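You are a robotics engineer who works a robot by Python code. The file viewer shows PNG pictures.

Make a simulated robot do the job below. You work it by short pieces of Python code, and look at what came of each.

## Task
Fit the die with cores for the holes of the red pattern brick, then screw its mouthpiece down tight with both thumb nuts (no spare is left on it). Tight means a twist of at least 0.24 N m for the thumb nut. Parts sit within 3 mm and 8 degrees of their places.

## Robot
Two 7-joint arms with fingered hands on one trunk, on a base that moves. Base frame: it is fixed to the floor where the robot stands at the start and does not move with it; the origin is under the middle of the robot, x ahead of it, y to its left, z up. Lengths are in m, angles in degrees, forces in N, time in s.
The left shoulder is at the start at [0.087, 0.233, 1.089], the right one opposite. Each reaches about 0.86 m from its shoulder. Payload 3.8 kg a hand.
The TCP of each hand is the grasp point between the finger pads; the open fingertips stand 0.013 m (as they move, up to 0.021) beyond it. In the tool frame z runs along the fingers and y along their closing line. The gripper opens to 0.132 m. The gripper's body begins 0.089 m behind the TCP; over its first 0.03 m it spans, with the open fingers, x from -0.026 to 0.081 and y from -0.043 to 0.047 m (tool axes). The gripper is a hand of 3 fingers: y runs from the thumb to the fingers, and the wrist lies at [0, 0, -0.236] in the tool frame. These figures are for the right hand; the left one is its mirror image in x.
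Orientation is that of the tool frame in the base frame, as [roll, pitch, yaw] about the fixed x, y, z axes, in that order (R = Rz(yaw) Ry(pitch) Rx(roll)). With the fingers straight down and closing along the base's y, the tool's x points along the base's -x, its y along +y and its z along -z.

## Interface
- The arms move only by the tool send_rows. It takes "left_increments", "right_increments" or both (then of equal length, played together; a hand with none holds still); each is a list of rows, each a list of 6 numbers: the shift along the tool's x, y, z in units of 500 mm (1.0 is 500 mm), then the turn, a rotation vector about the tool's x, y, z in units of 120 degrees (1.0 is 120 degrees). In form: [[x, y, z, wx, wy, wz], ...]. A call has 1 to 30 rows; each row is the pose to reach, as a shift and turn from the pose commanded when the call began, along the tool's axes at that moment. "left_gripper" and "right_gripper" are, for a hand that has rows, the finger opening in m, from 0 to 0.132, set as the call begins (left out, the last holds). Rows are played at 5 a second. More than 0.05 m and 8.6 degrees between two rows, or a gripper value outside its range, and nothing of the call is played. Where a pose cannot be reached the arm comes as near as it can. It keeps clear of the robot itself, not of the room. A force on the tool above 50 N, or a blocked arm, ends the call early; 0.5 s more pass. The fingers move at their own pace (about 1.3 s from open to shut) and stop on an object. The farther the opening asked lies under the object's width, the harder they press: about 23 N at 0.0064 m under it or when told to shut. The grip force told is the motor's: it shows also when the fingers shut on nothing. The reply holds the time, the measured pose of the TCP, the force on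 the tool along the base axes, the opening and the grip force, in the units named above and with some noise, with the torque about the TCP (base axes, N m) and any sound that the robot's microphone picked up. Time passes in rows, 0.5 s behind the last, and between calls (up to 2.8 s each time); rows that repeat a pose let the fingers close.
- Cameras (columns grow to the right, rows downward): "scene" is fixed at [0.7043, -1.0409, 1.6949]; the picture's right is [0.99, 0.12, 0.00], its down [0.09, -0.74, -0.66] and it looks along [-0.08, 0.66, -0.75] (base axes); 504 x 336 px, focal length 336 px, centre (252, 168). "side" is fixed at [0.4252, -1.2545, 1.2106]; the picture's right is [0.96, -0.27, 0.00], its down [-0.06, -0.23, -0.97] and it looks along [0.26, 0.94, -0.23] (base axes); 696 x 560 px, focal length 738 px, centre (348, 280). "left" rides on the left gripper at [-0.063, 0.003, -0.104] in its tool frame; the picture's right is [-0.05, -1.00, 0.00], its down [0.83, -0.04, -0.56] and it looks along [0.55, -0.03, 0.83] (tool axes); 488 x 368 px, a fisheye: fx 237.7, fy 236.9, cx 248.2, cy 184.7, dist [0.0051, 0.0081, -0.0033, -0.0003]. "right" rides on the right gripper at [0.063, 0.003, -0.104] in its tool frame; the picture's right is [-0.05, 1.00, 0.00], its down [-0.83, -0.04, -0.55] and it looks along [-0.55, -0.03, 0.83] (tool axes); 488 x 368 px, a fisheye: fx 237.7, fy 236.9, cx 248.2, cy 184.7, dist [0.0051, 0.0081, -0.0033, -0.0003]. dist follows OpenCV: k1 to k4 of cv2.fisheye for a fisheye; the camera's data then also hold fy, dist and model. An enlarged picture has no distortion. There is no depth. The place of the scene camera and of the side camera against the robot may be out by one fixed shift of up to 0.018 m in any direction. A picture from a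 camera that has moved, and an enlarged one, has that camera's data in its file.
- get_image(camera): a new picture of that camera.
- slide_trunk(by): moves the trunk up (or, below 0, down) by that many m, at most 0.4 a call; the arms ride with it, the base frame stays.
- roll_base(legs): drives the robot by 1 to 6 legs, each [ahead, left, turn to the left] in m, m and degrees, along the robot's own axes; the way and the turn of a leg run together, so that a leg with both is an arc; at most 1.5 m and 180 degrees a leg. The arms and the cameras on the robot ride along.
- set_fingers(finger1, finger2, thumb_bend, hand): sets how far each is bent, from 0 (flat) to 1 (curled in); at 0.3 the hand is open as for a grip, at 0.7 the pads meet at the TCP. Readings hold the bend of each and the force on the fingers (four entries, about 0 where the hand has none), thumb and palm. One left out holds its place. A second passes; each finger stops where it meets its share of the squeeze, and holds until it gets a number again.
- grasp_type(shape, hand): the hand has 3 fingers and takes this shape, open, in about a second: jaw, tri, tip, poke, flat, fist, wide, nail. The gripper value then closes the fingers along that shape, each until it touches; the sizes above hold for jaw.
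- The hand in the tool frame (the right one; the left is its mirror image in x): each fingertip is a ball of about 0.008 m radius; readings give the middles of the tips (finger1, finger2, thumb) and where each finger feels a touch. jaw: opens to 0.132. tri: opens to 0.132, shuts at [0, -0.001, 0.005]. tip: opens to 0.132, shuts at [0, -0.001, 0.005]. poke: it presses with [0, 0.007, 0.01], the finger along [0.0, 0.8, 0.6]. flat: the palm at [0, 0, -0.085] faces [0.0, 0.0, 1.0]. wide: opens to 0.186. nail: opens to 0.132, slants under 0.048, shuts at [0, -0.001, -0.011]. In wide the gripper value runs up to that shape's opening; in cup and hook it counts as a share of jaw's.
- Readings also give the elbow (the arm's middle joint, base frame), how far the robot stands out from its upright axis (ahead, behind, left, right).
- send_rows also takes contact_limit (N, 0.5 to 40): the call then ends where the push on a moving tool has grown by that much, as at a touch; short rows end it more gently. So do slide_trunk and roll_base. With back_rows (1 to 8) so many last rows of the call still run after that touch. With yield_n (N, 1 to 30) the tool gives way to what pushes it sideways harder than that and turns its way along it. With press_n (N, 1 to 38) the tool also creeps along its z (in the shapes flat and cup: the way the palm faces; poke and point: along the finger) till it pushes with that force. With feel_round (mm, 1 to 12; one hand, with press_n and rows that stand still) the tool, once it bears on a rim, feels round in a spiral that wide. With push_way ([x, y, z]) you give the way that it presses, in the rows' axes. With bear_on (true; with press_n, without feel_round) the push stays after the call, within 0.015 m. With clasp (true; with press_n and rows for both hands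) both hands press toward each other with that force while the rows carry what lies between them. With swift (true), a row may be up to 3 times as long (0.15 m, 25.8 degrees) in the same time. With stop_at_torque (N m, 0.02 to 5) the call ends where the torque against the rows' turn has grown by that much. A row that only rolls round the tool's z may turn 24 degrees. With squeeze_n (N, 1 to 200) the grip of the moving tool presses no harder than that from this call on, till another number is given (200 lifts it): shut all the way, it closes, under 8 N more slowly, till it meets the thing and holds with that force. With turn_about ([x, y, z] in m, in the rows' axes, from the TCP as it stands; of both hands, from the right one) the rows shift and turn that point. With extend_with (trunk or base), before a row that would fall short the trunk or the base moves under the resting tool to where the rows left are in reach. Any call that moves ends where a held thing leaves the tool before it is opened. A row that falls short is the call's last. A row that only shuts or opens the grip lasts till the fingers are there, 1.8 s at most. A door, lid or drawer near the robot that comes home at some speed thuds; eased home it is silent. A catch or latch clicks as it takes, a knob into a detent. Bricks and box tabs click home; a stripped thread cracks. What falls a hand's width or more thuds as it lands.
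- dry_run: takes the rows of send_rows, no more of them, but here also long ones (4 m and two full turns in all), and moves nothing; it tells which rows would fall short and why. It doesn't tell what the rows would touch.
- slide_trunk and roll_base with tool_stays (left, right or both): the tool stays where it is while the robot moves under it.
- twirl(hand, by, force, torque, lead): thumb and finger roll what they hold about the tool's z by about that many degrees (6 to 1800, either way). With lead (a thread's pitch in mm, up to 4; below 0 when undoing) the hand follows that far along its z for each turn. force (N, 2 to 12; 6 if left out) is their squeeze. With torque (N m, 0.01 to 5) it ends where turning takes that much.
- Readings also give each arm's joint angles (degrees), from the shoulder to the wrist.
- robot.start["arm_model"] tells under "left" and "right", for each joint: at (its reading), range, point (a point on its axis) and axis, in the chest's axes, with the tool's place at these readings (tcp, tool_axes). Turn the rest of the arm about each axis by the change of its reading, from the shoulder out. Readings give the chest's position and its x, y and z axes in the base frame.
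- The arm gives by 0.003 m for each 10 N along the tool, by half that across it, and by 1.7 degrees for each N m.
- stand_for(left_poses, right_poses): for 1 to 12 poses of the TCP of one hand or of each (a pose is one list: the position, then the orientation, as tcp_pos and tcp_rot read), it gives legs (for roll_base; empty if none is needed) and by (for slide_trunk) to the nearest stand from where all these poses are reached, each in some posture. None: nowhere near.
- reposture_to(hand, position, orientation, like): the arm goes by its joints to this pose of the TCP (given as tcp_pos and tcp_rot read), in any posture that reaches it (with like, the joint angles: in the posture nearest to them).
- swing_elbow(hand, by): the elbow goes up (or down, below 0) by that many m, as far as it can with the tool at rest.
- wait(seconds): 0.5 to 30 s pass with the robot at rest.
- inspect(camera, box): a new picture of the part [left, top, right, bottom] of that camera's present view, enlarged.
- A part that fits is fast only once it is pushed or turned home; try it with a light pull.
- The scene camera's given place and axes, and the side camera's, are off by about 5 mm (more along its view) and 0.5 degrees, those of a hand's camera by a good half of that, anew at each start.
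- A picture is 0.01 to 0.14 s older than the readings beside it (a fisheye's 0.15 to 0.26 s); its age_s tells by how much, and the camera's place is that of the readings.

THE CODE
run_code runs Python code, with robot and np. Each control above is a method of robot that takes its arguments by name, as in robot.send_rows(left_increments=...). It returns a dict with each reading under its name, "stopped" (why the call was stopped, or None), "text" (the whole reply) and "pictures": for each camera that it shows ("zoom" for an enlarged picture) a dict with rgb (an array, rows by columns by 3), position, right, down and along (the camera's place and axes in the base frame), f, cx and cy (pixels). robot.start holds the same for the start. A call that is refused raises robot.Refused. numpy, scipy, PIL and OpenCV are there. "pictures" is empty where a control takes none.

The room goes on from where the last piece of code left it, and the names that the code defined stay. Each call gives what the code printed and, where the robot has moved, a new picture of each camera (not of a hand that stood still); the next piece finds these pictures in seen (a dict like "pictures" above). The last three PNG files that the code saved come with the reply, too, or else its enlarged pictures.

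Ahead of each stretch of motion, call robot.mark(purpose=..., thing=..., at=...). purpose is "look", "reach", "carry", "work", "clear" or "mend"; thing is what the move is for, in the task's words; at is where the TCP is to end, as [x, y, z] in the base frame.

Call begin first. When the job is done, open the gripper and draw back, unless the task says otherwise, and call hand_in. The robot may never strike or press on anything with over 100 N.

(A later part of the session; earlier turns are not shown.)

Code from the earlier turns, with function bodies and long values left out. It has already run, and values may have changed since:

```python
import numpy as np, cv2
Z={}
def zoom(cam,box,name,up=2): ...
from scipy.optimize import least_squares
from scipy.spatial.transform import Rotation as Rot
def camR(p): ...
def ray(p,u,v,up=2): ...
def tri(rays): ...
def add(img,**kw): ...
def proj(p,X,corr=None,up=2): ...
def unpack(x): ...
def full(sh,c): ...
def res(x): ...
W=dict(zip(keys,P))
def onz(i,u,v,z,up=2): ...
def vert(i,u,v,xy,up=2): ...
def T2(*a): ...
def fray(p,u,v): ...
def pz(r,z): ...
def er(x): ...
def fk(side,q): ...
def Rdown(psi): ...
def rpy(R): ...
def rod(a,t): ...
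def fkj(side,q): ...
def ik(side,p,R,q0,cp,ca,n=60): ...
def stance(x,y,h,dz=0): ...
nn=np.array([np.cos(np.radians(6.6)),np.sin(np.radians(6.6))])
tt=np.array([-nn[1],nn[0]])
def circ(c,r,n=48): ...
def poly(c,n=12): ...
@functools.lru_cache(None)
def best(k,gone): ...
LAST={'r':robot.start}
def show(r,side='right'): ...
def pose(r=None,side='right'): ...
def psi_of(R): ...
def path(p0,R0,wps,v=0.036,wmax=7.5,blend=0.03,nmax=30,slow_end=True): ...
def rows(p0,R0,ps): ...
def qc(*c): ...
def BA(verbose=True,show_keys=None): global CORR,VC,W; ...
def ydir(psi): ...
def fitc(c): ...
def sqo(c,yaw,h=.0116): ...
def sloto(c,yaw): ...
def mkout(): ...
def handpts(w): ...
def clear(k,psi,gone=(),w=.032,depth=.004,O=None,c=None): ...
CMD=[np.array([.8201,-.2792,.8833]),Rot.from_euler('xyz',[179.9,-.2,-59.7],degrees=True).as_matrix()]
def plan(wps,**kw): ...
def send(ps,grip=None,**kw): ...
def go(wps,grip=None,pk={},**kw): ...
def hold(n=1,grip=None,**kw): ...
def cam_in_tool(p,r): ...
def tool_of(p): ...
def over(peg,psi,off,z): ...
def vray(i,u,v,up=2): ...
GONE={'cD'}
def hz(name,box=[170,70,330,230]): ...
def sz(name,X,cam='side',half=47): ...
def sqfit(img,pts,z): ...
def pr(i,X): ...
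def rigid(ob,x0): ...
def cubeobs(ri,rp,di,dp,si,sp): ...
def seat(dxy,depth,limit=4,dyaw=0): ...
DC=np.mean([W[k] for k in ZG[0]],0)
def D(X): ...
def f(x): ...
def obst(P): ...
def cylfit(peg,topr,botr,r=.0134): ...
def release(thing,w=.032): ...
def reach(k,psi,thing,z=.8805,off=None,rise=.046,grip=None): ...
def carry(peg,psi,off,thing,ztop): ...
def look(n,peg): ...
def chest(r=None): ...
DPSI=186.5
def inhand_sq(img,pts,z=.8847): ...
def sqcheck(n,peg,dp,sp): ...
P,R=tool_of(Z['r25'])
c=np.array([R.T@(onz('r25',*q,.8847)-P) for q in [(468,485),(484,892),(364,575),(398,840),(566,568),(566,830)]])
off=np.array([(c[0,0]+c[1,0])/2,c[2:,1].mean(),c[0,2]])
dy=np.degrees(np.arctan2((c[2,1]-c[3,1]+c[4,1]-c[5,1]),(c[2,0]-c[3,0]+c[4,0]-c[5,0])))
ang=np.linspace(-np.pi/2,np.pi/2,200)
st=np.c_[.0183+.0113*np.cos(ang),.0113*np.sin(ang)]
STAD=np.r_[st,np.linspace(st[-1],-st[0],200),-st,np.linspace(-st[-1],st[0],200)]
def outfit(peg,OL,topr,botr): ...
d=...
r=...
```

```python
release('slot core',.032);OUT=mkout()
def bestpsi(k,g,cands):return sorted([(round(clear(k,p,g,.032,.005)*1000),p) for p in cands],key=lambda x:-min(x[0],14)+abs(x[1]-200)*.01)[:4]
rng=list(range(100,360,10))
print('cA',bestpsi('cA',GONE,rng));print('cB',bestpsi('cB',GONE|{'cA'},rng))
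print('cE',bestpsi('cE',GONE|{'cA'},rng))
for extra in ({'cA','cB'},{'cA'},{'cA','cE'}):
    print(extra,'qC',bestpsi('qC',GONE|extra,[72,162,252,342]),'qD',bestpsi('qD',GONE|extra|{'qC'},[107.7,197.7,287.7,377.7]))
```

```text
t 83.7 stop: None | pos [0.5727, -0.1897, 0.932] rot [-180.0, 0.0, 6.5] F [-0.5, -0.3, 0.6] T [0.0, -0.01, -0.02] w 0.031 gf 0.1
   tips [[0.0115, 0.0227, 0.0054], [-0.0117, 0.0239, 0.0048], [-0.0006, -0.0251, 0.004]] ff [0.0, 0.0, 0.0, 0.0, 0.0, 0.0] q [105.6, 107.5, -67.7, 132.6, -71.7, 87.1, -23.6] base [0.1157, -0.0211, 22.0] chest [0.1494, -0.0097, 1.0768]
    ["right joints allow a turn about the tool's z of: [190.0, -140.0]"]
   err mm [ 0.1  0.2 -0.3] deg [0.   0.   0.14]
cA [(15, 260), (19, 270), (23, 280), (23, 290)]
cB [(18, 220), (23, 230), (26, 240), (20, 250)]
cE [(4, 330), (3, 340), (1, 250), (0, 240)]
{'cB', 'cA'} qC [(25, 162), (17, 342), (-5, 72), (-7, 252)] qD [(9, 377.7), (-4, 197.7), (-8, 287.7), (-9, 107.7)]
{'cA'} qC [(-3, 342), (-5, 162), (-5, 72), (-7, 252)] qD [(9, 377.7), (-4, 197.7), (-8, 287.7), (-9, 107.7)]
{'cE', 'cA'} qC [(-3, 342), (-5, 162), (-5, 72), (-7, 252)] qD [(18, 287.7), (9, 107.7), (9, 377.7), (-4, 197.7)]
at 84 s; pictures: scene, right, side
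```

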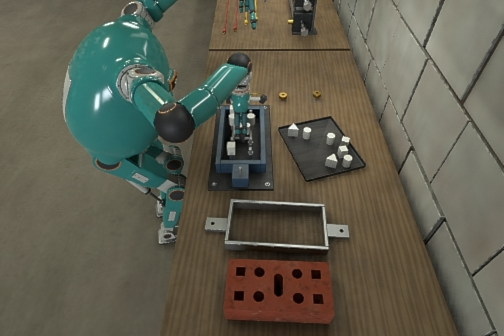

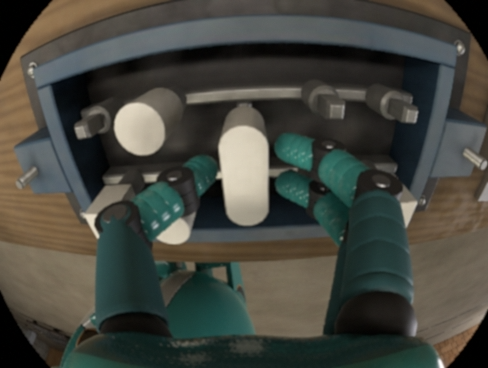

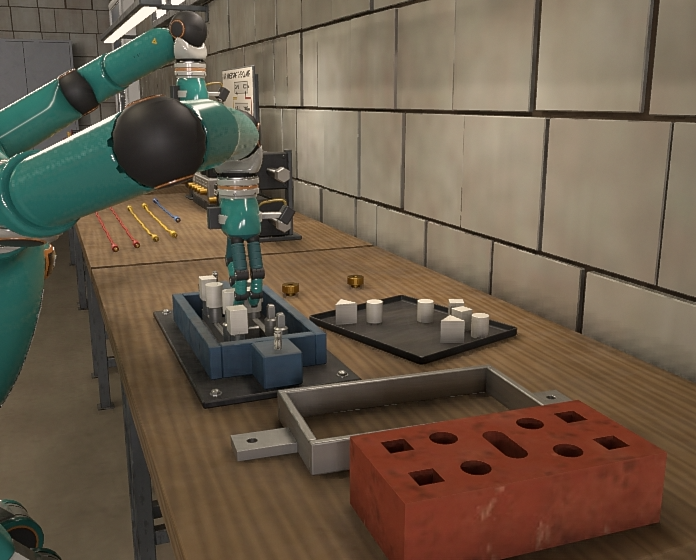

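```python
def gripok(r):
    f=r['right_finger forces'];return (not r['stopped']) and f[0]>.8 and f[1]>.8 and f[4]>2
r=reach('cA',265,'round core')
if r and not r['stopped']:
    r=hold(2,grip=.0185)
    if gripok(r):
        GONE.add('cA')
        r=carry('L3',DPSI,np.array([0,.0012]),'round core',-.004)
        if r:look(28,'L3')
    else:hz('r28')
```

```text
t 86.8 stop: None | pos [0.7984, -0.1307, 0.881] rot [-179.9, -0.1, -4.9] F [0.5, 0.8, 0.3] T [0.01, -0.01, 0.01] w 0.0313 gf 0.0
   tips [[0.0123, 0.0236, 0.0059], [-0.0117, 0.0239, 0.0048], [-0.0006, -0.0251, 0.004]] ff [0.0, 0.0, 0.0, 0.1, 0.0, 0.0] q [102.0, 72.8, -69.9, 75.3, -85.4, 90.3, -37.2] base [0.1157, -0.0211, 22.0] chest [0.149, -0.009, 1.0828]
    ["right joints allow a turn about the tool's z of: [210.0, -130.0]"]
   err mm [-1.9  0.2  0.5] deg [ 0.09 -0.11  0.1 ]
t 87.9 stop: None | pos [0.7985, -0.1307, 0.8813] rot [-179.9, -0.1, -4.9] F [0.3, 0.0, 0.8] T [-0.02, -0.01, -0.02] w 0.0213 gf 9.4
   tips [[0.0119, 0.018, 0.0055], [-0.0126, 0.0187, 0.0053], [0.0, -0.0184, 0.0042]] ff [4.1, 3.8, 0.1, 0.0, 7.8, 0.0] q [102.0, 72.9, -69.9, 75.4, -85.4, 90.3, -37.2] base [0.1157, -0.0211, 22.0] chest [0.1491, -0.0089, 1.0828]
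    ["right joints allow a turn about the tool's z of: [210.0, -130.0]"]
   err mm [-1.8  0.2  0.8] deg [ 0.09 -0.11  0.1 ]
t 91.5 stop: None | pos [0.547, -0.24, 0.9578] rot [-179.8, 0.0, -83.4] F [-0.3, 0.3, -0.7] T [0.01, 0.0, 0.0] w 0.0209 gf 8.3
   tips [[0.0119, 0.018, 0.0055], [-0.0126, 0.0187, 0.0053], [0.0, -0.0184, 0.0042]] ff [4.1, 3.2, 0.0, 0.1, 7.0, 0.0] q [105.0, 120.4, -66.1, 135.7, -66.6, 87.9, 57.2] base [0.1157, -0.0211, 22.0] chest [0.1491, -0.0103, 1.0829]
    ["right joints allow a turn about the tool's z of: [110.0, -230.0]"]
   err mm [-0.7 -0.4 -0.8] deg [ 0.02 -0.2   0.1 ]
r28 {'f': 491.9, 'cx': 238.8, 'cy': 310.5, 'rgb': (488, 488, 3)}
d28 {'f': 4396.4, 'cx': 1062.9, 'cy': 172.8, 'rgb': (560, 696, 3)}
s28 {'f': 1990.6, 'cx': 373.6, 'cy': 369.6, 'rgb': (336, 504, 3)}
at 92 s; pictures: scene, right, side, r28.png, d28.png, s28.png
```

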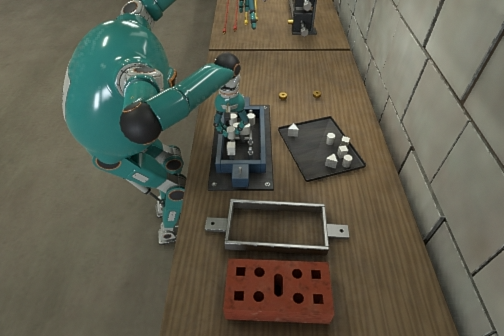

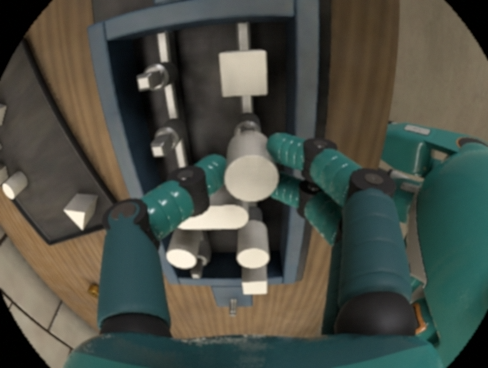

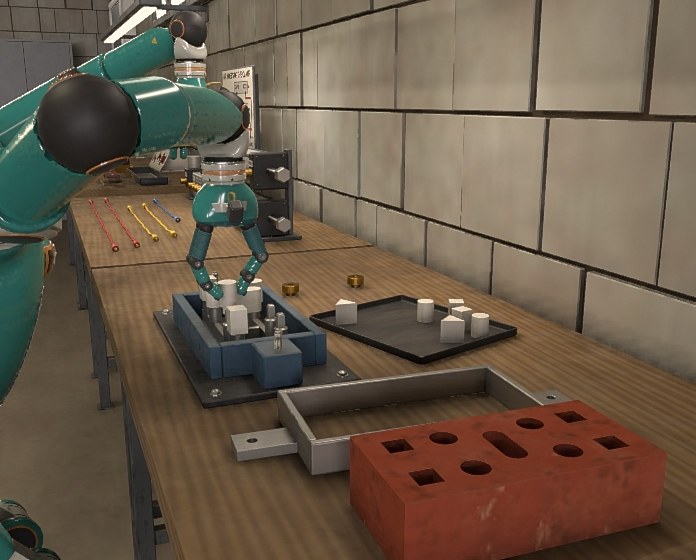

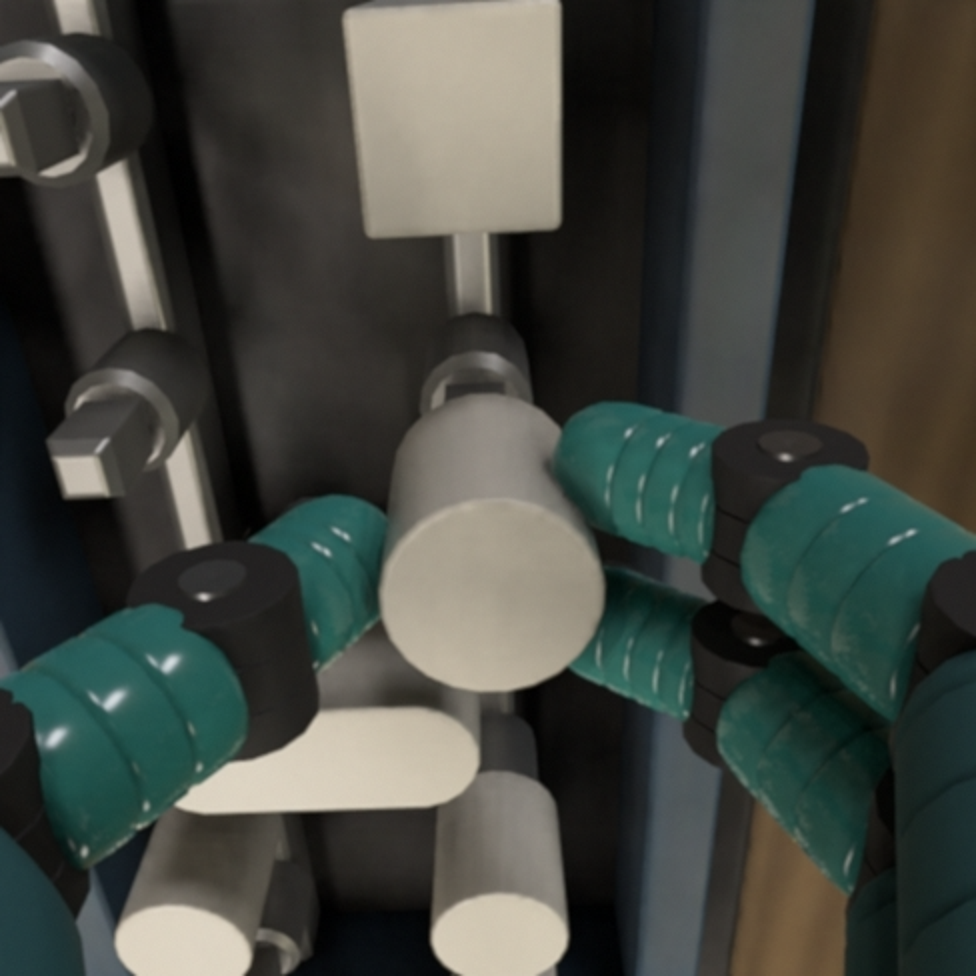

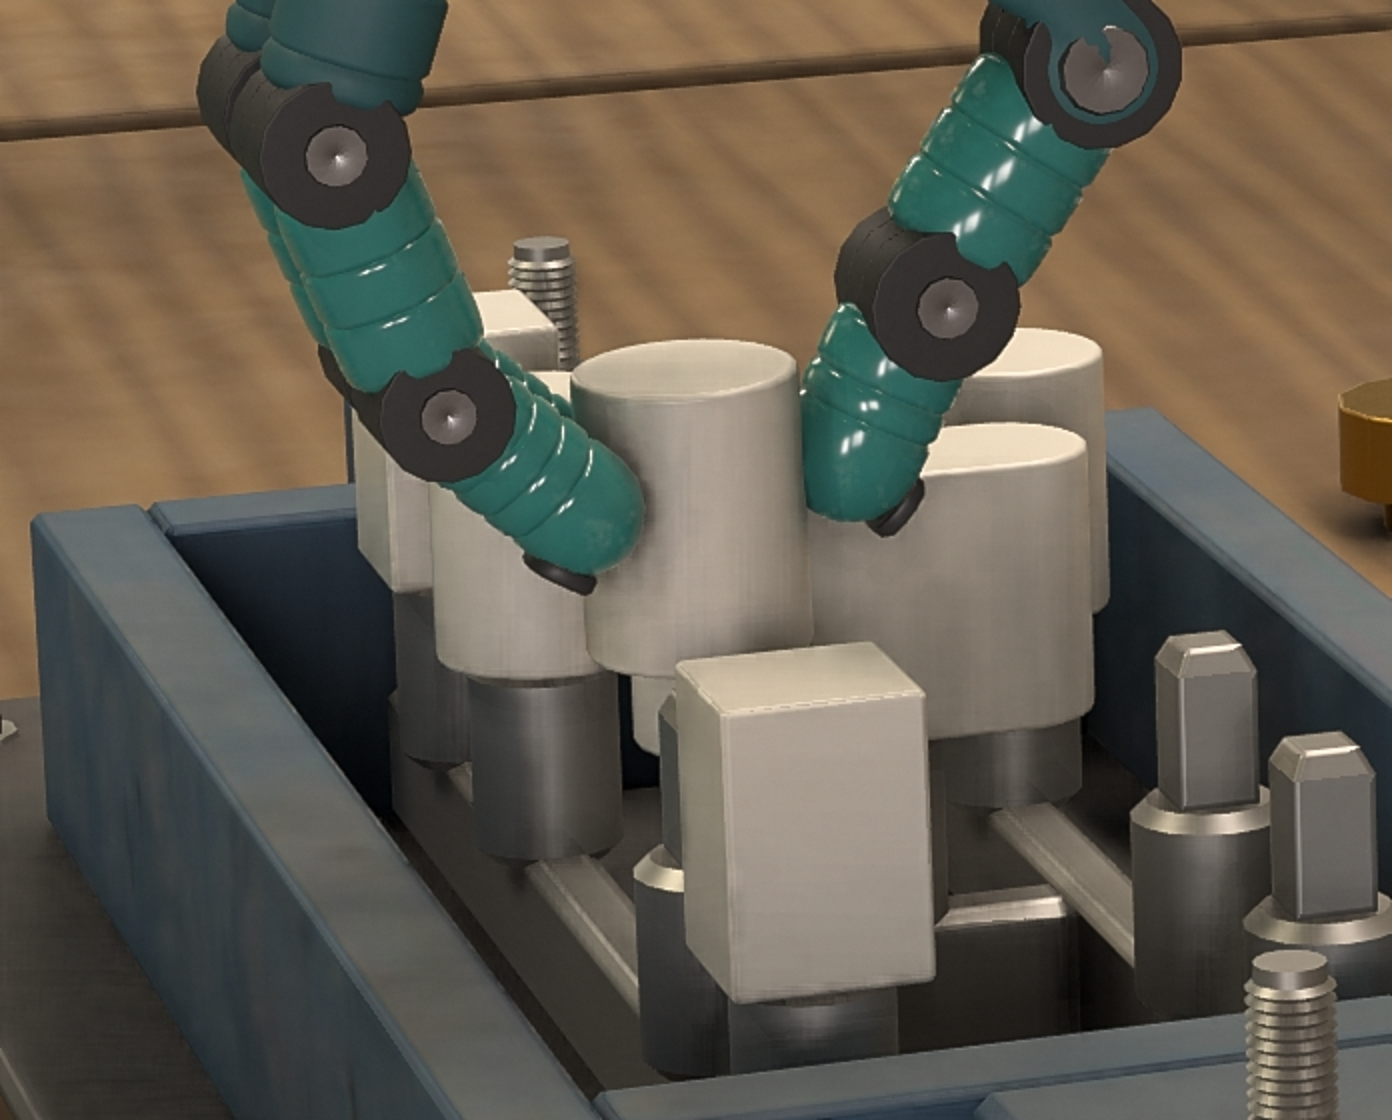

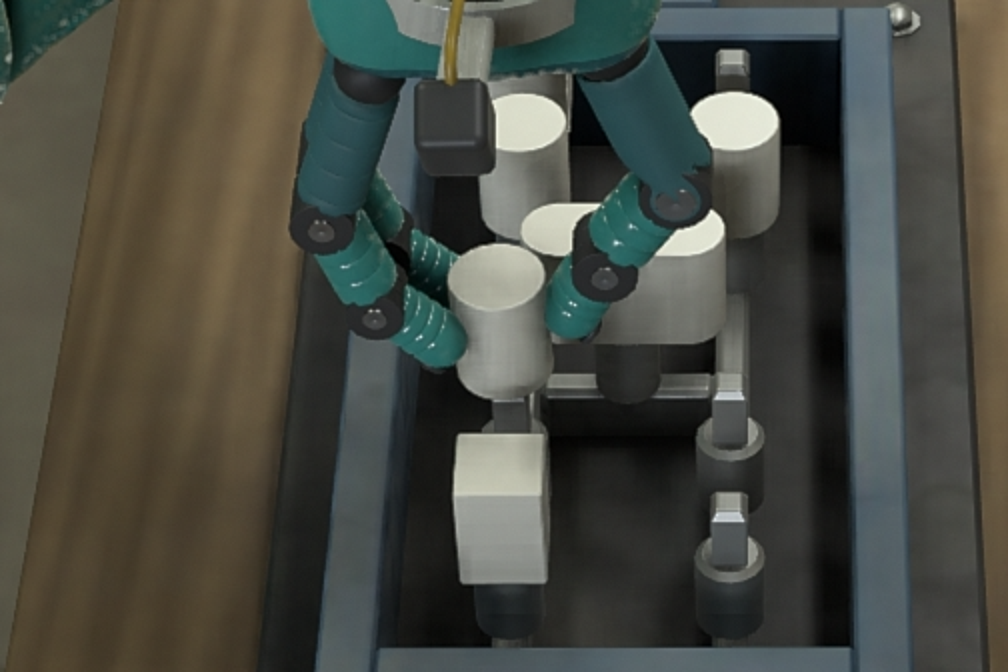

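```python
d=cylfit('L3',{'d28':[(571,381),(797,361),(695,339),(680,401)],'s28':[(448,277),(545,277),(497,243),(497,310)]},{'d28':[(587,652),(813,632),(660,677)],'s28':[(457,368),(553,367),(505,399)]})
if np.abs(d[:2]).max()<.004:
    r=seat(-d[:2]*.8,d[2]+.020)
    sz('s29',W['L3']+[0,0,.005],'scene')
```

```text
foot-peg mm [-0.7  0.   5.5] tilt [-1.2 -2.2] res 0.52
t 93.6 stop: None | pos [0.548, -0.2396, 0.9309] rot [-179.9, 0.0, -83.3] F [0.2, -0.2, 0.4] T [-0.03, 0.01, 0.01] w 0.0211 gf 9.4
   tips [[0.0119, 0.018, 0.0055], [-0.0125, 0.0163, 0.005], [0.0, -0.0184, 0.0042]] ff [4.5, 3.4, 0.1, 0.0, 8.0, 0.1] q [101.8, 120.0, -68.4, 137.3, -70.2, 83.2, 57.7] base [0.1156, -0.0211, 22.0] chest [0.1489, -0.0102, 1.083]
    ["right joints allow a turn about the tool's z of: [110.0, -230.0]"]
   err mm [-0.2  0.  -0.3] deg [ 0.01 -0.1   0.2 ]
s29 {'f': 1990.6, 'cx': 373.6, 'cy': 357.7, 'rgb': (336, 504, 3)}
at 94 s; pictures: scene, right, side, s29.png
```

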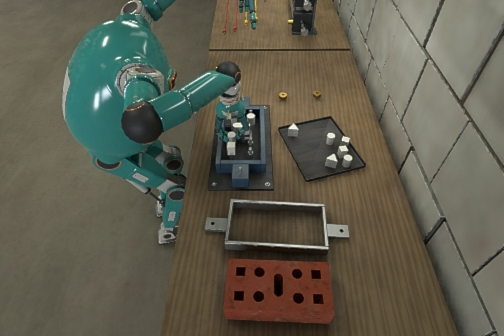

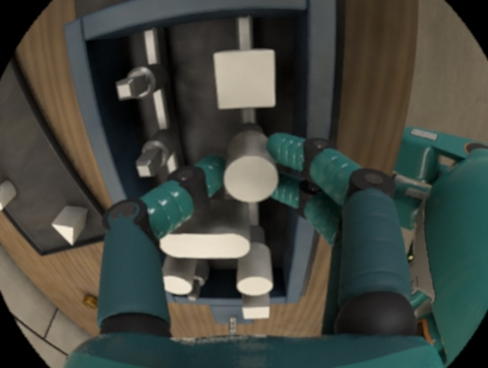

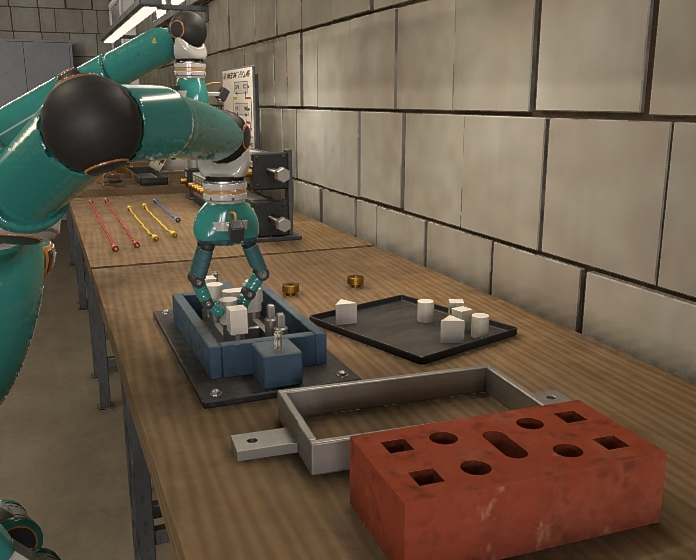

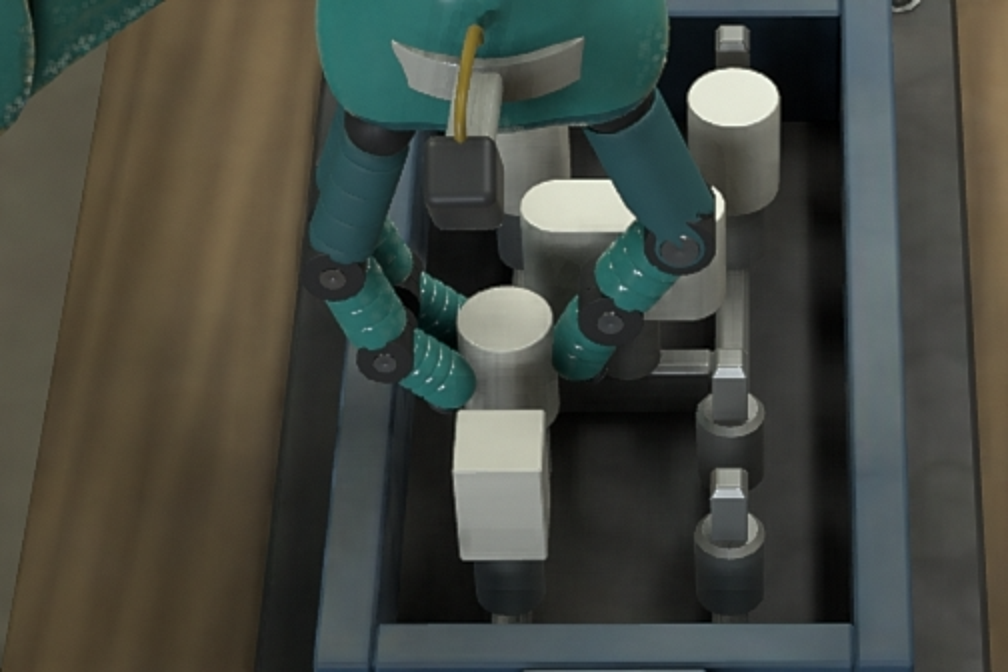

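```python
release('round core',.032)
r=reach('cB',220,'round core',z=.881)
if r and not r['stopped']:
    r=hold(2,grip=.0185)
    if gripok(r):
        GONE.add('cB')
        r=carry('R3',DPSI,np.array([0,.0012]),'round core',-.003)
        if r:look(30,'R3')
    else:hz('r30')
```

```text
t 94.8 stop: None | pos [0.5478, -0.2398, 0.9304] rot [-179.9, 0.0, -83.3] F [-0.7, -0.8, 0.5] T [0.02, -0.03, -0.04] w 0.0317 gf 0.0
   tips [[0.0122, 0.0238, 0.0048], [-0.012, 0.023, 0.0051], [0.0003, -0.0253, 0.0044]] ff [0.0, 0.0, 0.1, 0.1, 0.1, 0.0] q [101.8, 120.0, -68.5, 137.4, -70.3, 83.1, 57.7] base [0.1157, -0.0211, 22.0] chest [0.149, -0.0103, 1.0829]
    ["right joints allow a turn about the tool's z of: [110.0, -230.0]"]
   err mm [-0.4 -0.2 -0.8] deg [ 0.01 -0.1   0.2 ]
t 98.8 stop: None | pos [0.885, -0.1519, 0.8816] rot [179.9, -0.1, -49.9] F [0.7, 0.6, 0.4] T [0.05, 0.0, -0.01] w 0.0318 gf 0.1
   tips [[0.0122, 0.0238, 0.0048], [-0.0127, 0.0249, 0.0052], [0.0003, -0.0253, 0.0044]] ff [0.0, 0.0, 0.0, 0.1, 0.1, 0.1] q [106.6, 56.5, -70.9, 34.3, -89.7, 92.5, -16.7] base [0.1156, -0.0211, 22.0] chest [0.1475, -0.0097, 1.0861]
    ["right joints allow a turn about the tool's z of: [190.0, -150.0]"]
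   err mm [ 0.6 -0.3  0.6] deg [-0.14  0.01  0.1 ]
t 100.1 stop: None | pos [0.885, -0.1519, 0.8815] rot [179.9, -0.1, -49.9] F [0.3, 0.8, 0.1] T [-0.01, 0.02, -0.01] w 0.0219 gf 14.5
   tips [[0.0119, 0.0179, 0.0055], [-0.0121, 0.0186, 0.0052], [0.0002, -0.0168, 0.0034]] ff [6.4, 6.3, 0.0, 0.0, 13.2, 0.1] q [106.6, 56.5, -70.9, 34.3, -89.7, 92.5, -16.6] base [0.1156, -0.0211, 22.0] chest [0.1475, -0.0097, 1.0861]
    ["right joints allow a turn about the tool's z of: [190.0, -150.0]"]
   err mm [ 0.6 -0.3  0.5] deg [-0.14  0.01  0.1 ]
t 103.7 stop: None | pos [0.6101, -0.2321, 0.9587] rot [179.8, -0.2, -83.5] F [0.0, 0.3, -0.1] T [0.03, -0.04, -0.03] w 0.0217 gf 12.2
   tips [[0.0119, 0.0176, 0.0035], [-0.0122, 0.0183, 0.0043], [0.0002, -0.0168, 0.0034]] ff [5.1, 4.7, 0.0, 0.0, 9.2, 0.0] q [98.6, 110.8, -62.3, 122.8, -70.3, 90.0, 53.7] base [0.1157, -0.0211, 22.0] chest [0.1476, -0.0097, 1.0861]
    ["right joints allow a turn about the tool's z of: [110.0, -220.0]"]
   err mm [ 0.9  1.  -1.2] deg [-0.22  0.18 -0.  ]
r30 {'f': 491.9, 'cx': 238.8, 'cy': 310.5, 'rgb': (488, 488, 3)}
d30 {'f': 4396.4, 'cx': 812.7, 'cy': 196.6, 'rgb': (560, 696, 3)}
s30 {'f': 2014.3, 'cx': 264.0, 'cy': 372.0, 'rgb': (336, 504, 3)}
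at 104 s; pictures: scene, right, side, r30.png, d30.png, s30.png
```

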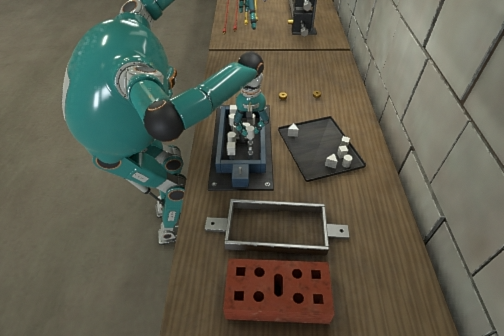

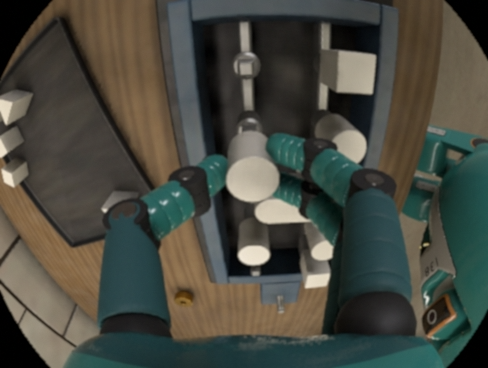

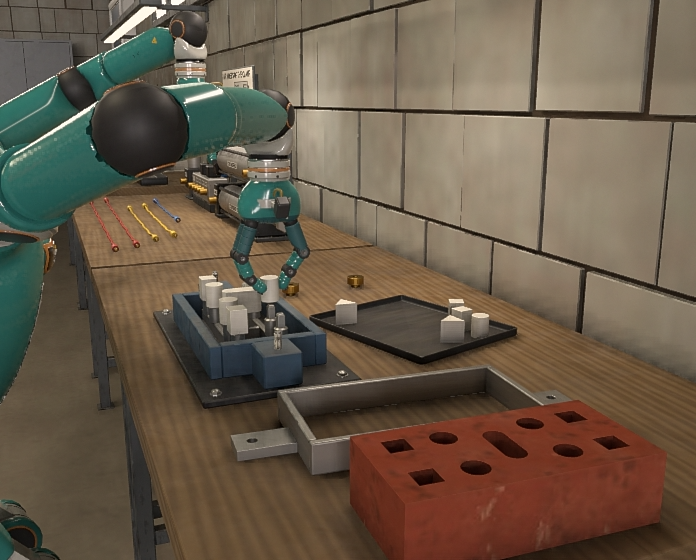

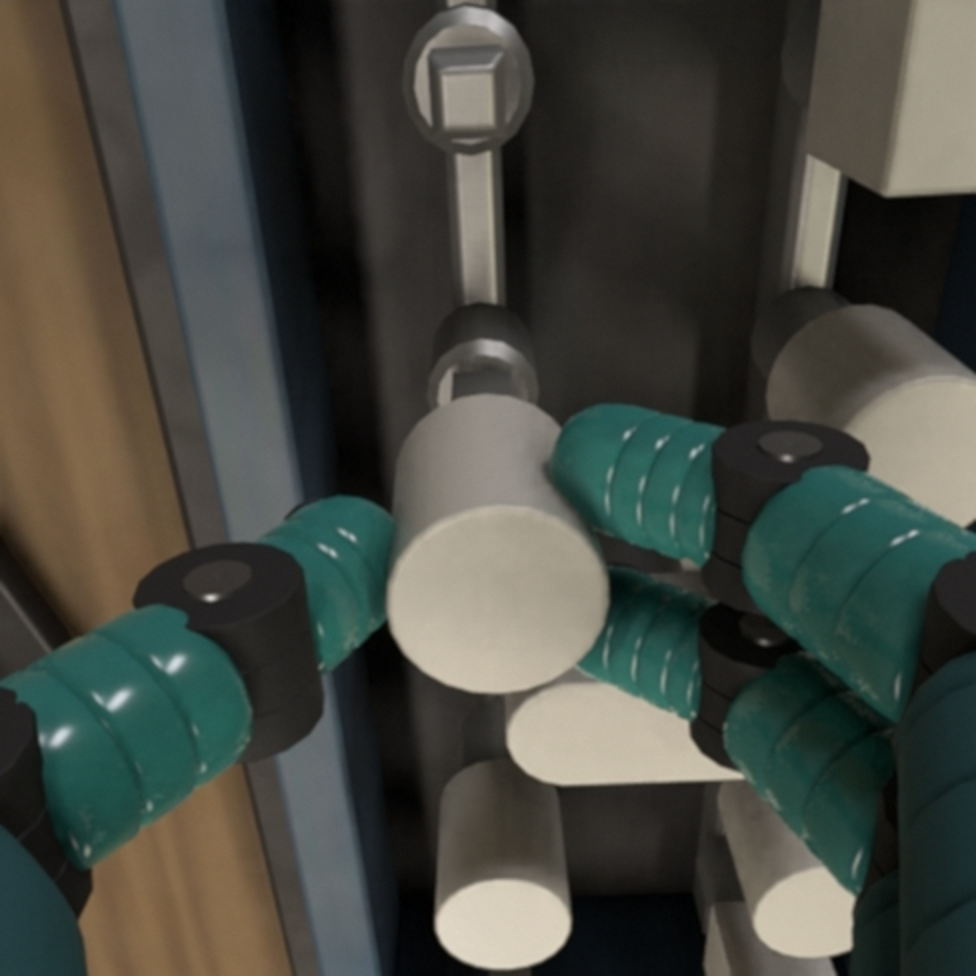

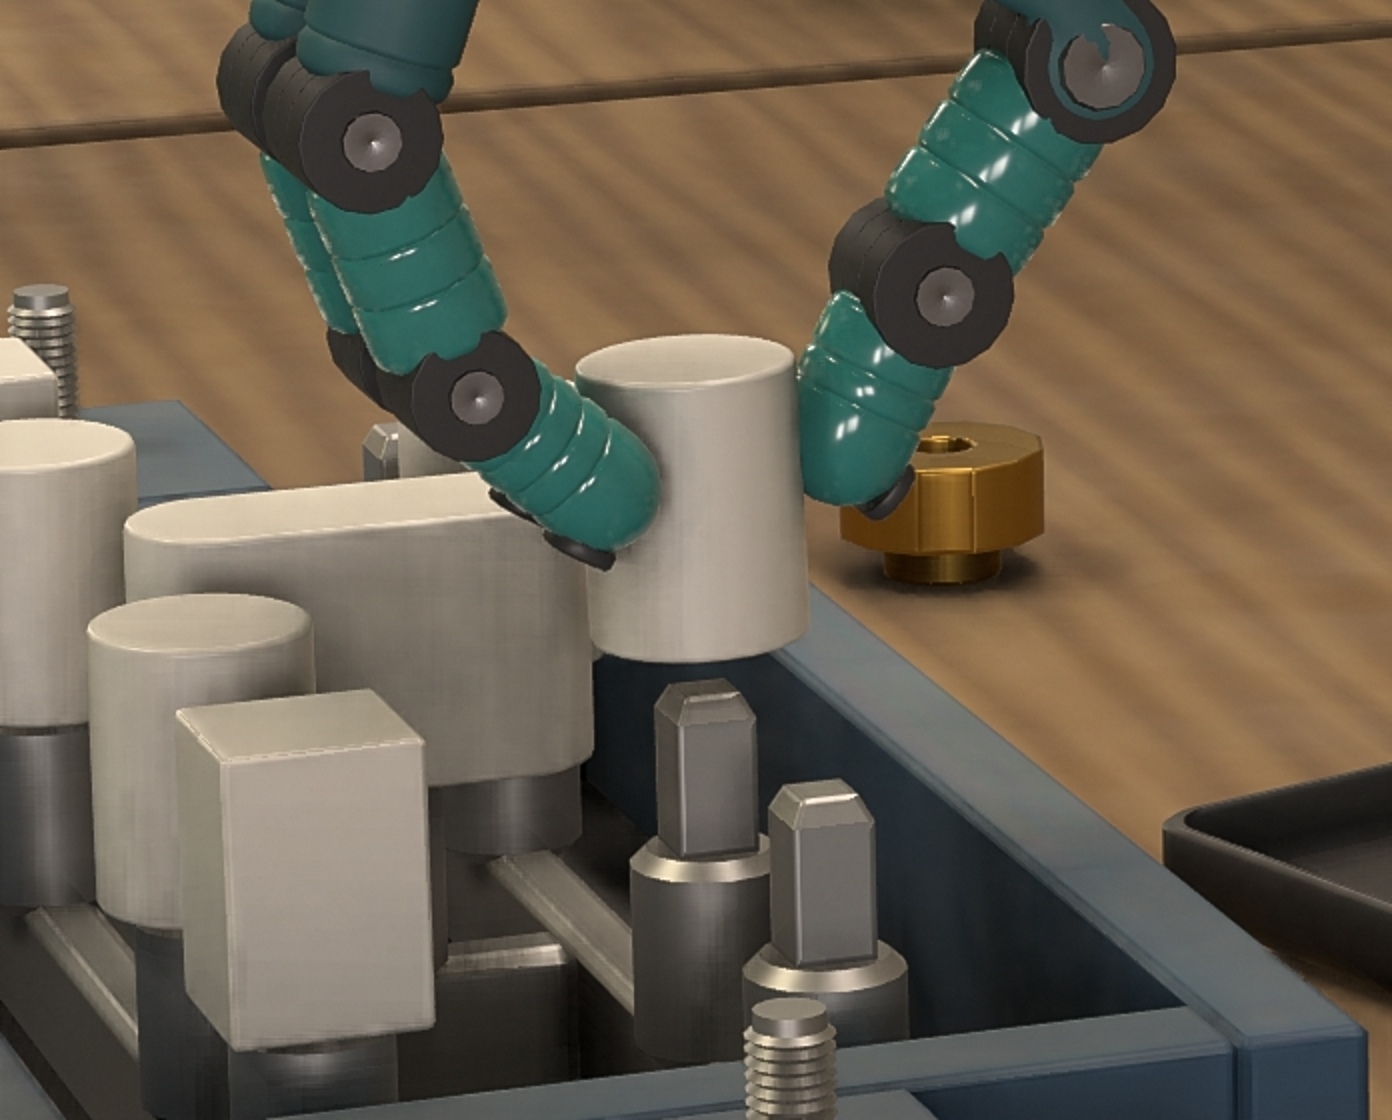

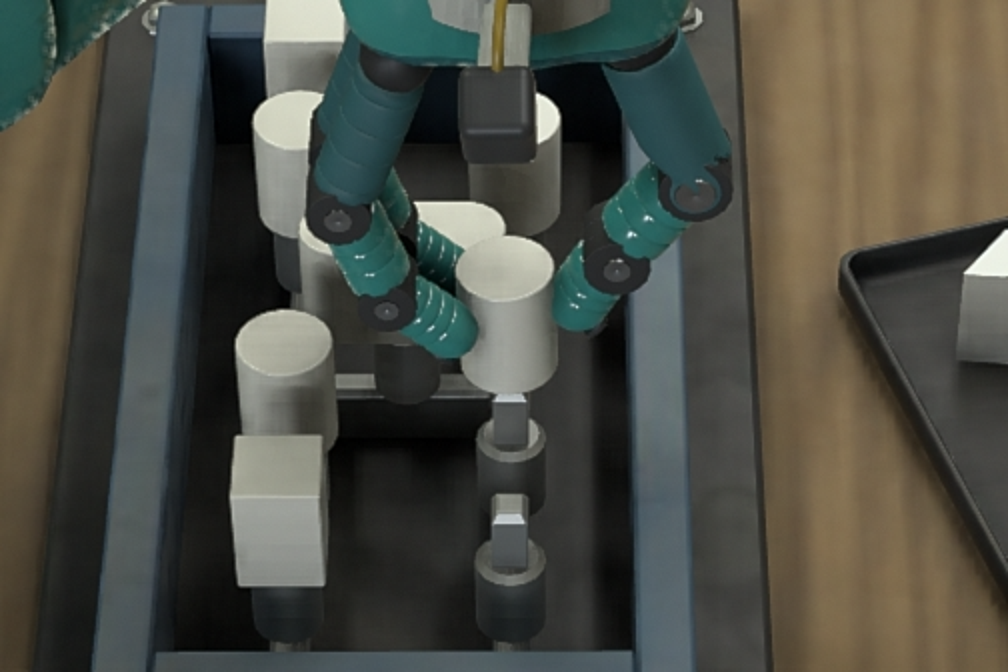

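```python
d=cylfit('R3',{'d30':[(576,371),(794,355),(695,335),(680,390)],'s30':[(456,269),(554,269),(505,236),(505,301)]},{'d30':[(591,638),(809,625),(695,662)],'s30':[(461,361),(558,361),(509,393)]})
if np.abs(d[:2]).max()<.004:
    r=seat(-d[:2]*.8,d[2]+.020)
    sz('d31',W['R3']+[0,0,.005])
cp0,ca0=chest();b0=np.array(LAST['r']['robot x, y, heading'])
def stance2(x,y,h):
    Rz=Rot.from_euler('z',h-b0[2],degrees=True).as_matrix();return Rz@(cp0-[b0[0],b0[1],0])+[x,y,0],Rz@ca0
MC=np.array([.718,-.530])
tests=dict(qC=(np.r_[W['qC'][:2],.88],342),qD=(np.r_[W['qD'][:2],.88],377.7),R1=(np.r_[W['R1'][:2],.93],366.5),R4=(np.r_[W['R4'][:2],.93],366.5),Mp=(np.r_[MC,.86],272.6),Md=(np.r_[DC[:2],.915],186.5),N2=(np.r_[W['N2'][:2],.865],240),SF=(np.r_[W['SF'][:2],.925],240),SN=(np.r_[W['SN'][:2],.925],240))
for n,t,h in((.16,-.034,22),(.175,-.034,22),(.16,.03,22),(.175,.03,22),(.175,.08,22),(.16,-.1,22)):
    b=nn*n+tt*t;cp,ca=stance2(b[0],b[1],h);out=[]
    for k,(p,psi) in tests.items():
        q,e,el=ik('right',p,Rdown(psi),[105,80,-70,100,-80,90,max(-165,230-psi)],cp,ca,40);out.append('%s %d/%d%s'%(k,q[3],q[6],'!%.0f'%(e*1000) if e>.002 else ''))
    print(np.round(b,3),' '.join(out))
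```

```text
foot-peg mm [-0.1  1.9  5.8] tilt [-1.7 -0.6] res 0.56
t 105.8 stop: None | pos [0.6096, -0.2348, 0.9322] rot [180.0, 0.0, -83.6] F [1.8, 2.1, -1.1] T [0.02, 0.0, 0.0] w 0.0225 gf 13.7
   tips [[0.0119, 0.0176, 0.0035], [-0.0117, 0.0172, 0.0042], [0.0003, -0.0175, 0.0031]] ff [3.7, 6.1, 0.1, 0.0, 10.8, 0.0] q [95.5, 111.2, -64.2, 124.4, -72.7, 85.3, 53.6] base [0.1157, -0.0211, 22.0] chest [0.1477, -0.0095, 1.0861]
    ["right joints allow a turn about the tool's z of: [110.0, -220.0]"]
   err mm [ 0.4 -0.2  0.2] deg [-0.   0.  -0.1]
d31 {'f': 4396.4, 'cx': 812.7, 'cy': 154.9, 'rgb': (560, 696, 3)}
[ 0.163 -0.015] qC 35/-140 qD 43/-172!6 R1 133/-93 R4 131/-134 Mp 81/-95 Md 142/71 N2 38/-8 SF 131/49 SN 128/-27
[ 0.178 -0.014] qC 45/-134 qD 52/-171 R1 136/-90 R4 134/-134 Mp 84/-95 Md 144/72!12 N2 47/-3 SF 134/52 SN 130/-28
[0.155 0.048] qC 28/-149 qD 35/-172!25 R1 135/-105 R4 125/-148 Mp 64/-109 Md 140/54 N2 53/-6 SF 138/42 SN 119/-41
[0.17 0.05] qC 41/-143 qD 45/-172!16 R1 138/-103 R4 128/-148 Mp 67/-109 Md 143/54 N2 59/-2 SF 140/45 SN 121/-42
[0.165 0.1  ] qC 33/-152 qD 36/-172!33 R1 138/-115 R4 122/-158 Mp 49/-122 Md 139/41 N2 66/-4 SF 143/36 SN 112/-53
[ 0.17  -0.081] qC 35/-134 qD 47/-167 R1 128/-85 R4 135/-119 Mp 94/-81 Md 141/86 N2 2/-21!15 SF 122/53 SN 135/-13
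at 106 s; pictures: scene, right, side, d31.png
```

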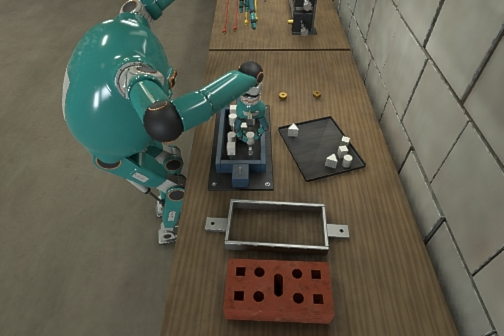

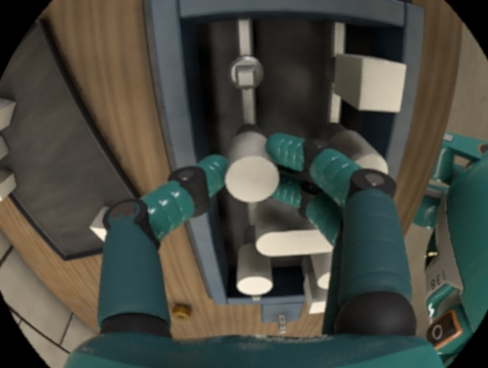

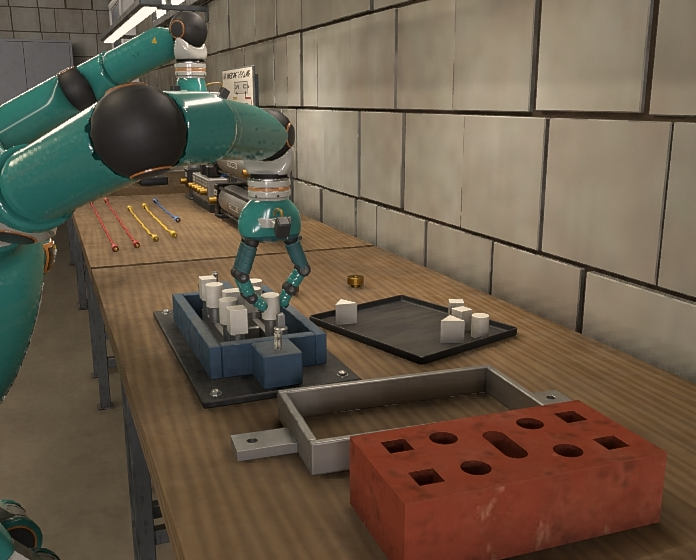

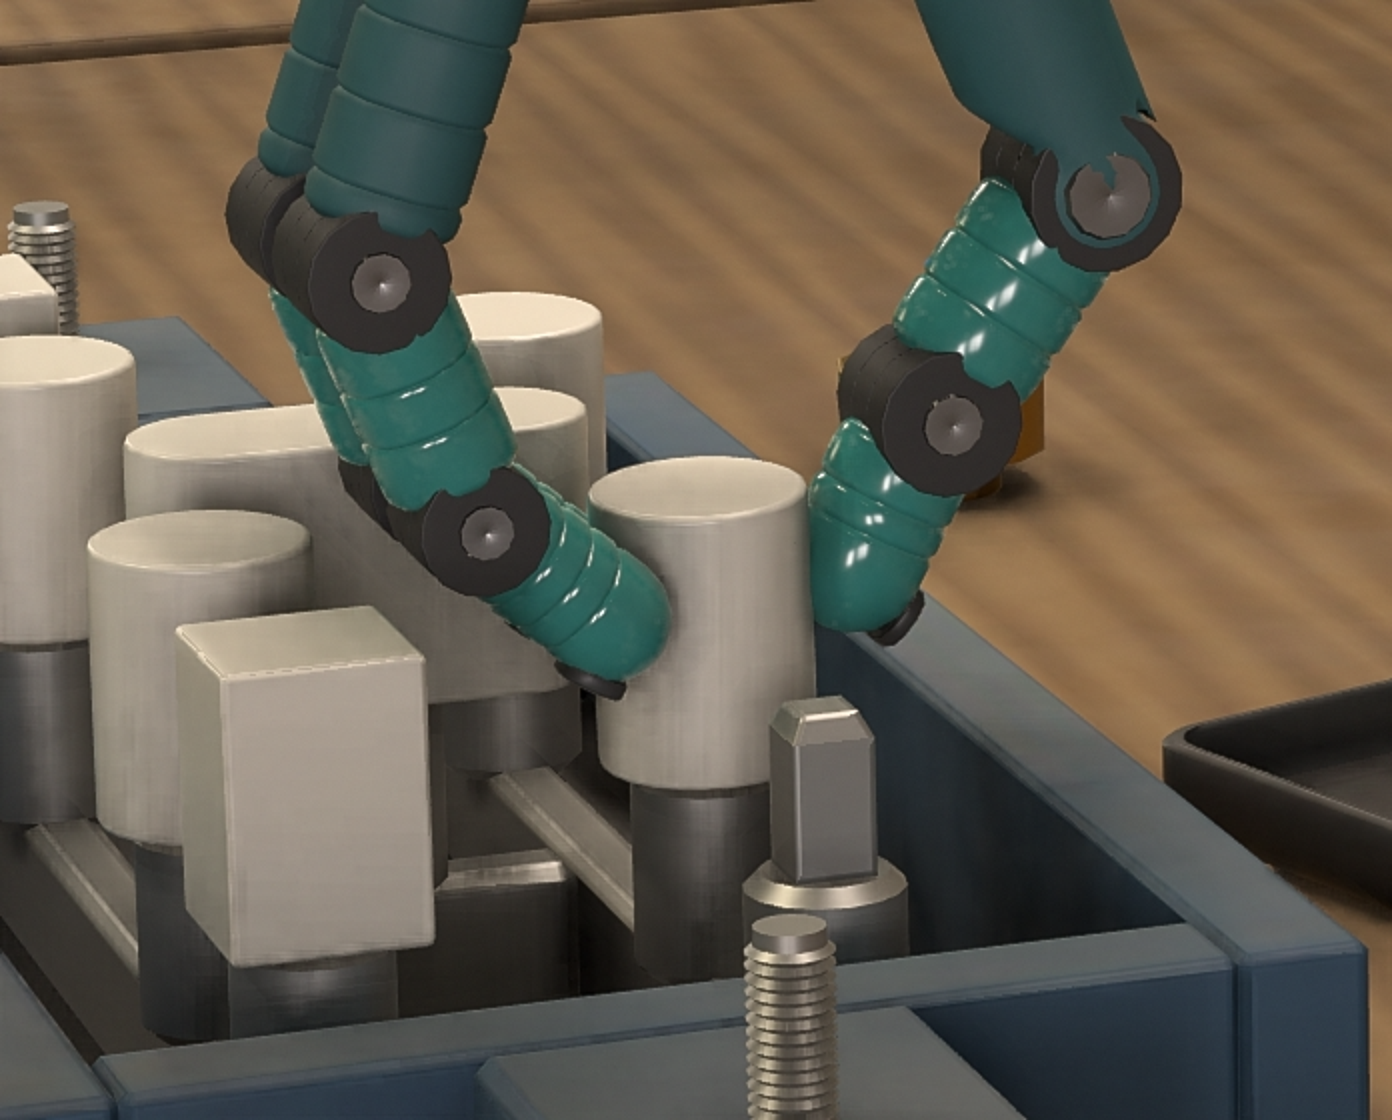

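```python
release('round core',.029)
for n,t,h in((.165,-.13,22),(.175,-.13,22),(.175,-.17,22),(.18,-.2,22),(.175,-.23,30)):
    b=nn*n+tt*t;cp,ca=stance2(b[0],b[1],h);out=[]
    for k,(p,psi) in tests.items():
        q,e,el=ik('right',p,Rdown(psi),[105,80,-70,100,-80,90,max(-165,230-psi)],cp,ca,40);out.append('%s %d/%d%s'%(k,q[3],q[6],'!%.0f'%(e*1000) if e>.002 else ''))
    print(np.round(b,3),' '.join(out))
print([(p,round(clear('qD',p,GONE|{'qC'},.032,.004)*1e3)) for p in(370,374,377.7)])
```

```text
t 106.8 stop: None | pos [0.6104, -0.2349, 0.9311] rot [179.9, -0.1, -83.6] F [-0.4, 0.5, 1.4] T [-0.03, 0.03, 0.0] w 0.0267 gf 0.1
   tips [[0.0122, 0.0194, 0.0039], [-0.0121, 0.0206, 0.0043], [-0.0002, -0.0202, 0.0034]] ff [0.0, 0.1, 0.0, 0.0, 0.2, 0.0] q [95.5, 111.3, -64.2, 124.3, -72.7, 85.4, 53.4] base [0.1156, -0.0211, 22.0] chest [0.1475, -0.0097, 1.0861]
    ["right joints allow a turn about the tool's z of: [110.0, -220.0]"]
   err mm [ 1.2 -0.3 -0.9] deg [-0.11  0.09 -0.1 ]
[ 0.179 -0.11 ] qC 37/-130 qD 49/-163 R1 126/-81 R4 136/-111 Mp 100/-75 Md 141/93 N2 2/-18!27 SF 118/55 SN 139/-5
[ 0.189 -0.109] qC 44/-126 qD 55/-160 R1 128/-79 R4 138/-110 Mp 102/-75 Md 143/95 N2 3/-18!19 SF 120/57 SN 141/-5
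[ 0.193 -0.149] qC 40/-124 qD 53/-157 R1 123/-77 R4 138/-101 Mp 108/-67 Md 140/101 N2 3/-14!42 SF 113/57 SN 143/4
[ 0.202 -0.178] qC 39/-122 qD 54/-154 R1 119/-74 R4 138/-94 Mp 113/-60 Md 137/106 N2 5/-12!57 SF 108/57 SN 144/13!13
[ 0.2   -0.208] qC 52/-114 qD 63/-148 R1 121/-70 R4 142/-89 Mp 119/-59 Md 140/112 N2 2/-11!44 SF 109/61 SN 144/15!49
[(370, 13), (374, 11), (377.7, 9)]
at 107 s; pictures: scene, right, side
```

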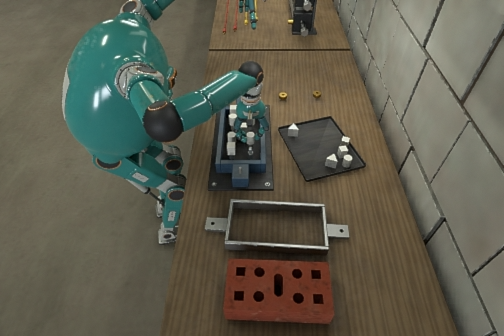

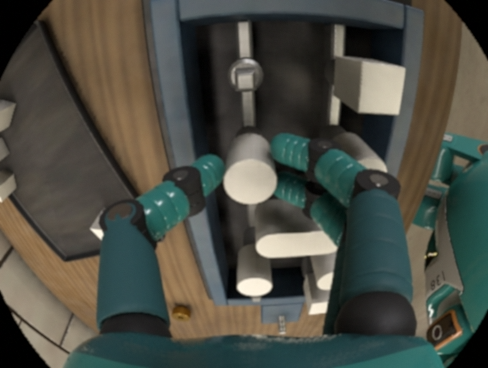

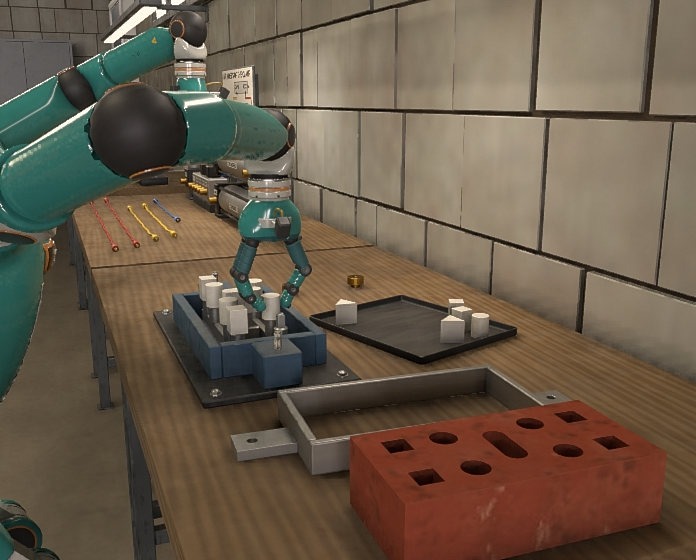

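```python
def release(thing,w=.032):
    robot.mark(purpose='clear',thing=thing,at=CMD[0].tolist());r=hold(1,grip=w)
    if r['right_width']<w-.0018:r=show(robot.wait(seconds=.5))
    return r
r=show(robot.wait(seconds=.5))
if r['right_width']>.0275:
    robot.mark(purpose='clear',thing='round core',at=(CMD[0]+[0,0,.05]).tolist())
    r=go([(CMD[0]+[0,0,.05],CMD[1])],pk=dict(v=.025,blend=.012))
    robot.mark(purpose='reach',thing='square core',at=[.9325,-.167,.881])
    p_before,R_before=pose()
    r=show(robot.roll_base(legs=[[0.025,-0.149,0]]))
    p,R=pose();CMD[:]=[p,R]
    hz('r32',[100,20,400,330])
```

```text
t 107.4 stop: None | pos [0.6104, -0.2347, 0.9311] rot [180.0, -0.1, -83.6] F [-0.4, -0.4, -0.5] T [-0.03, -0.03, -0.02] w 0.0262 gf 0.0
   tips [[0.0122, 0.0194, 0.0039], [-0.0121, 0.0202, 0.0045], [-0.0002, -0.0202, 0.0034]] ff [0.1, 0.2, 0.0, 0.0, 0.2, 0.0] q [95.5, 111.3, -64.2, 124.3, -72.7, 85.3, 53.4] base [0.1156, -0.0211, 22.0] chest [0.1475, -0.0097, 1.0861]
at 107 s; pictures: scene, side
```

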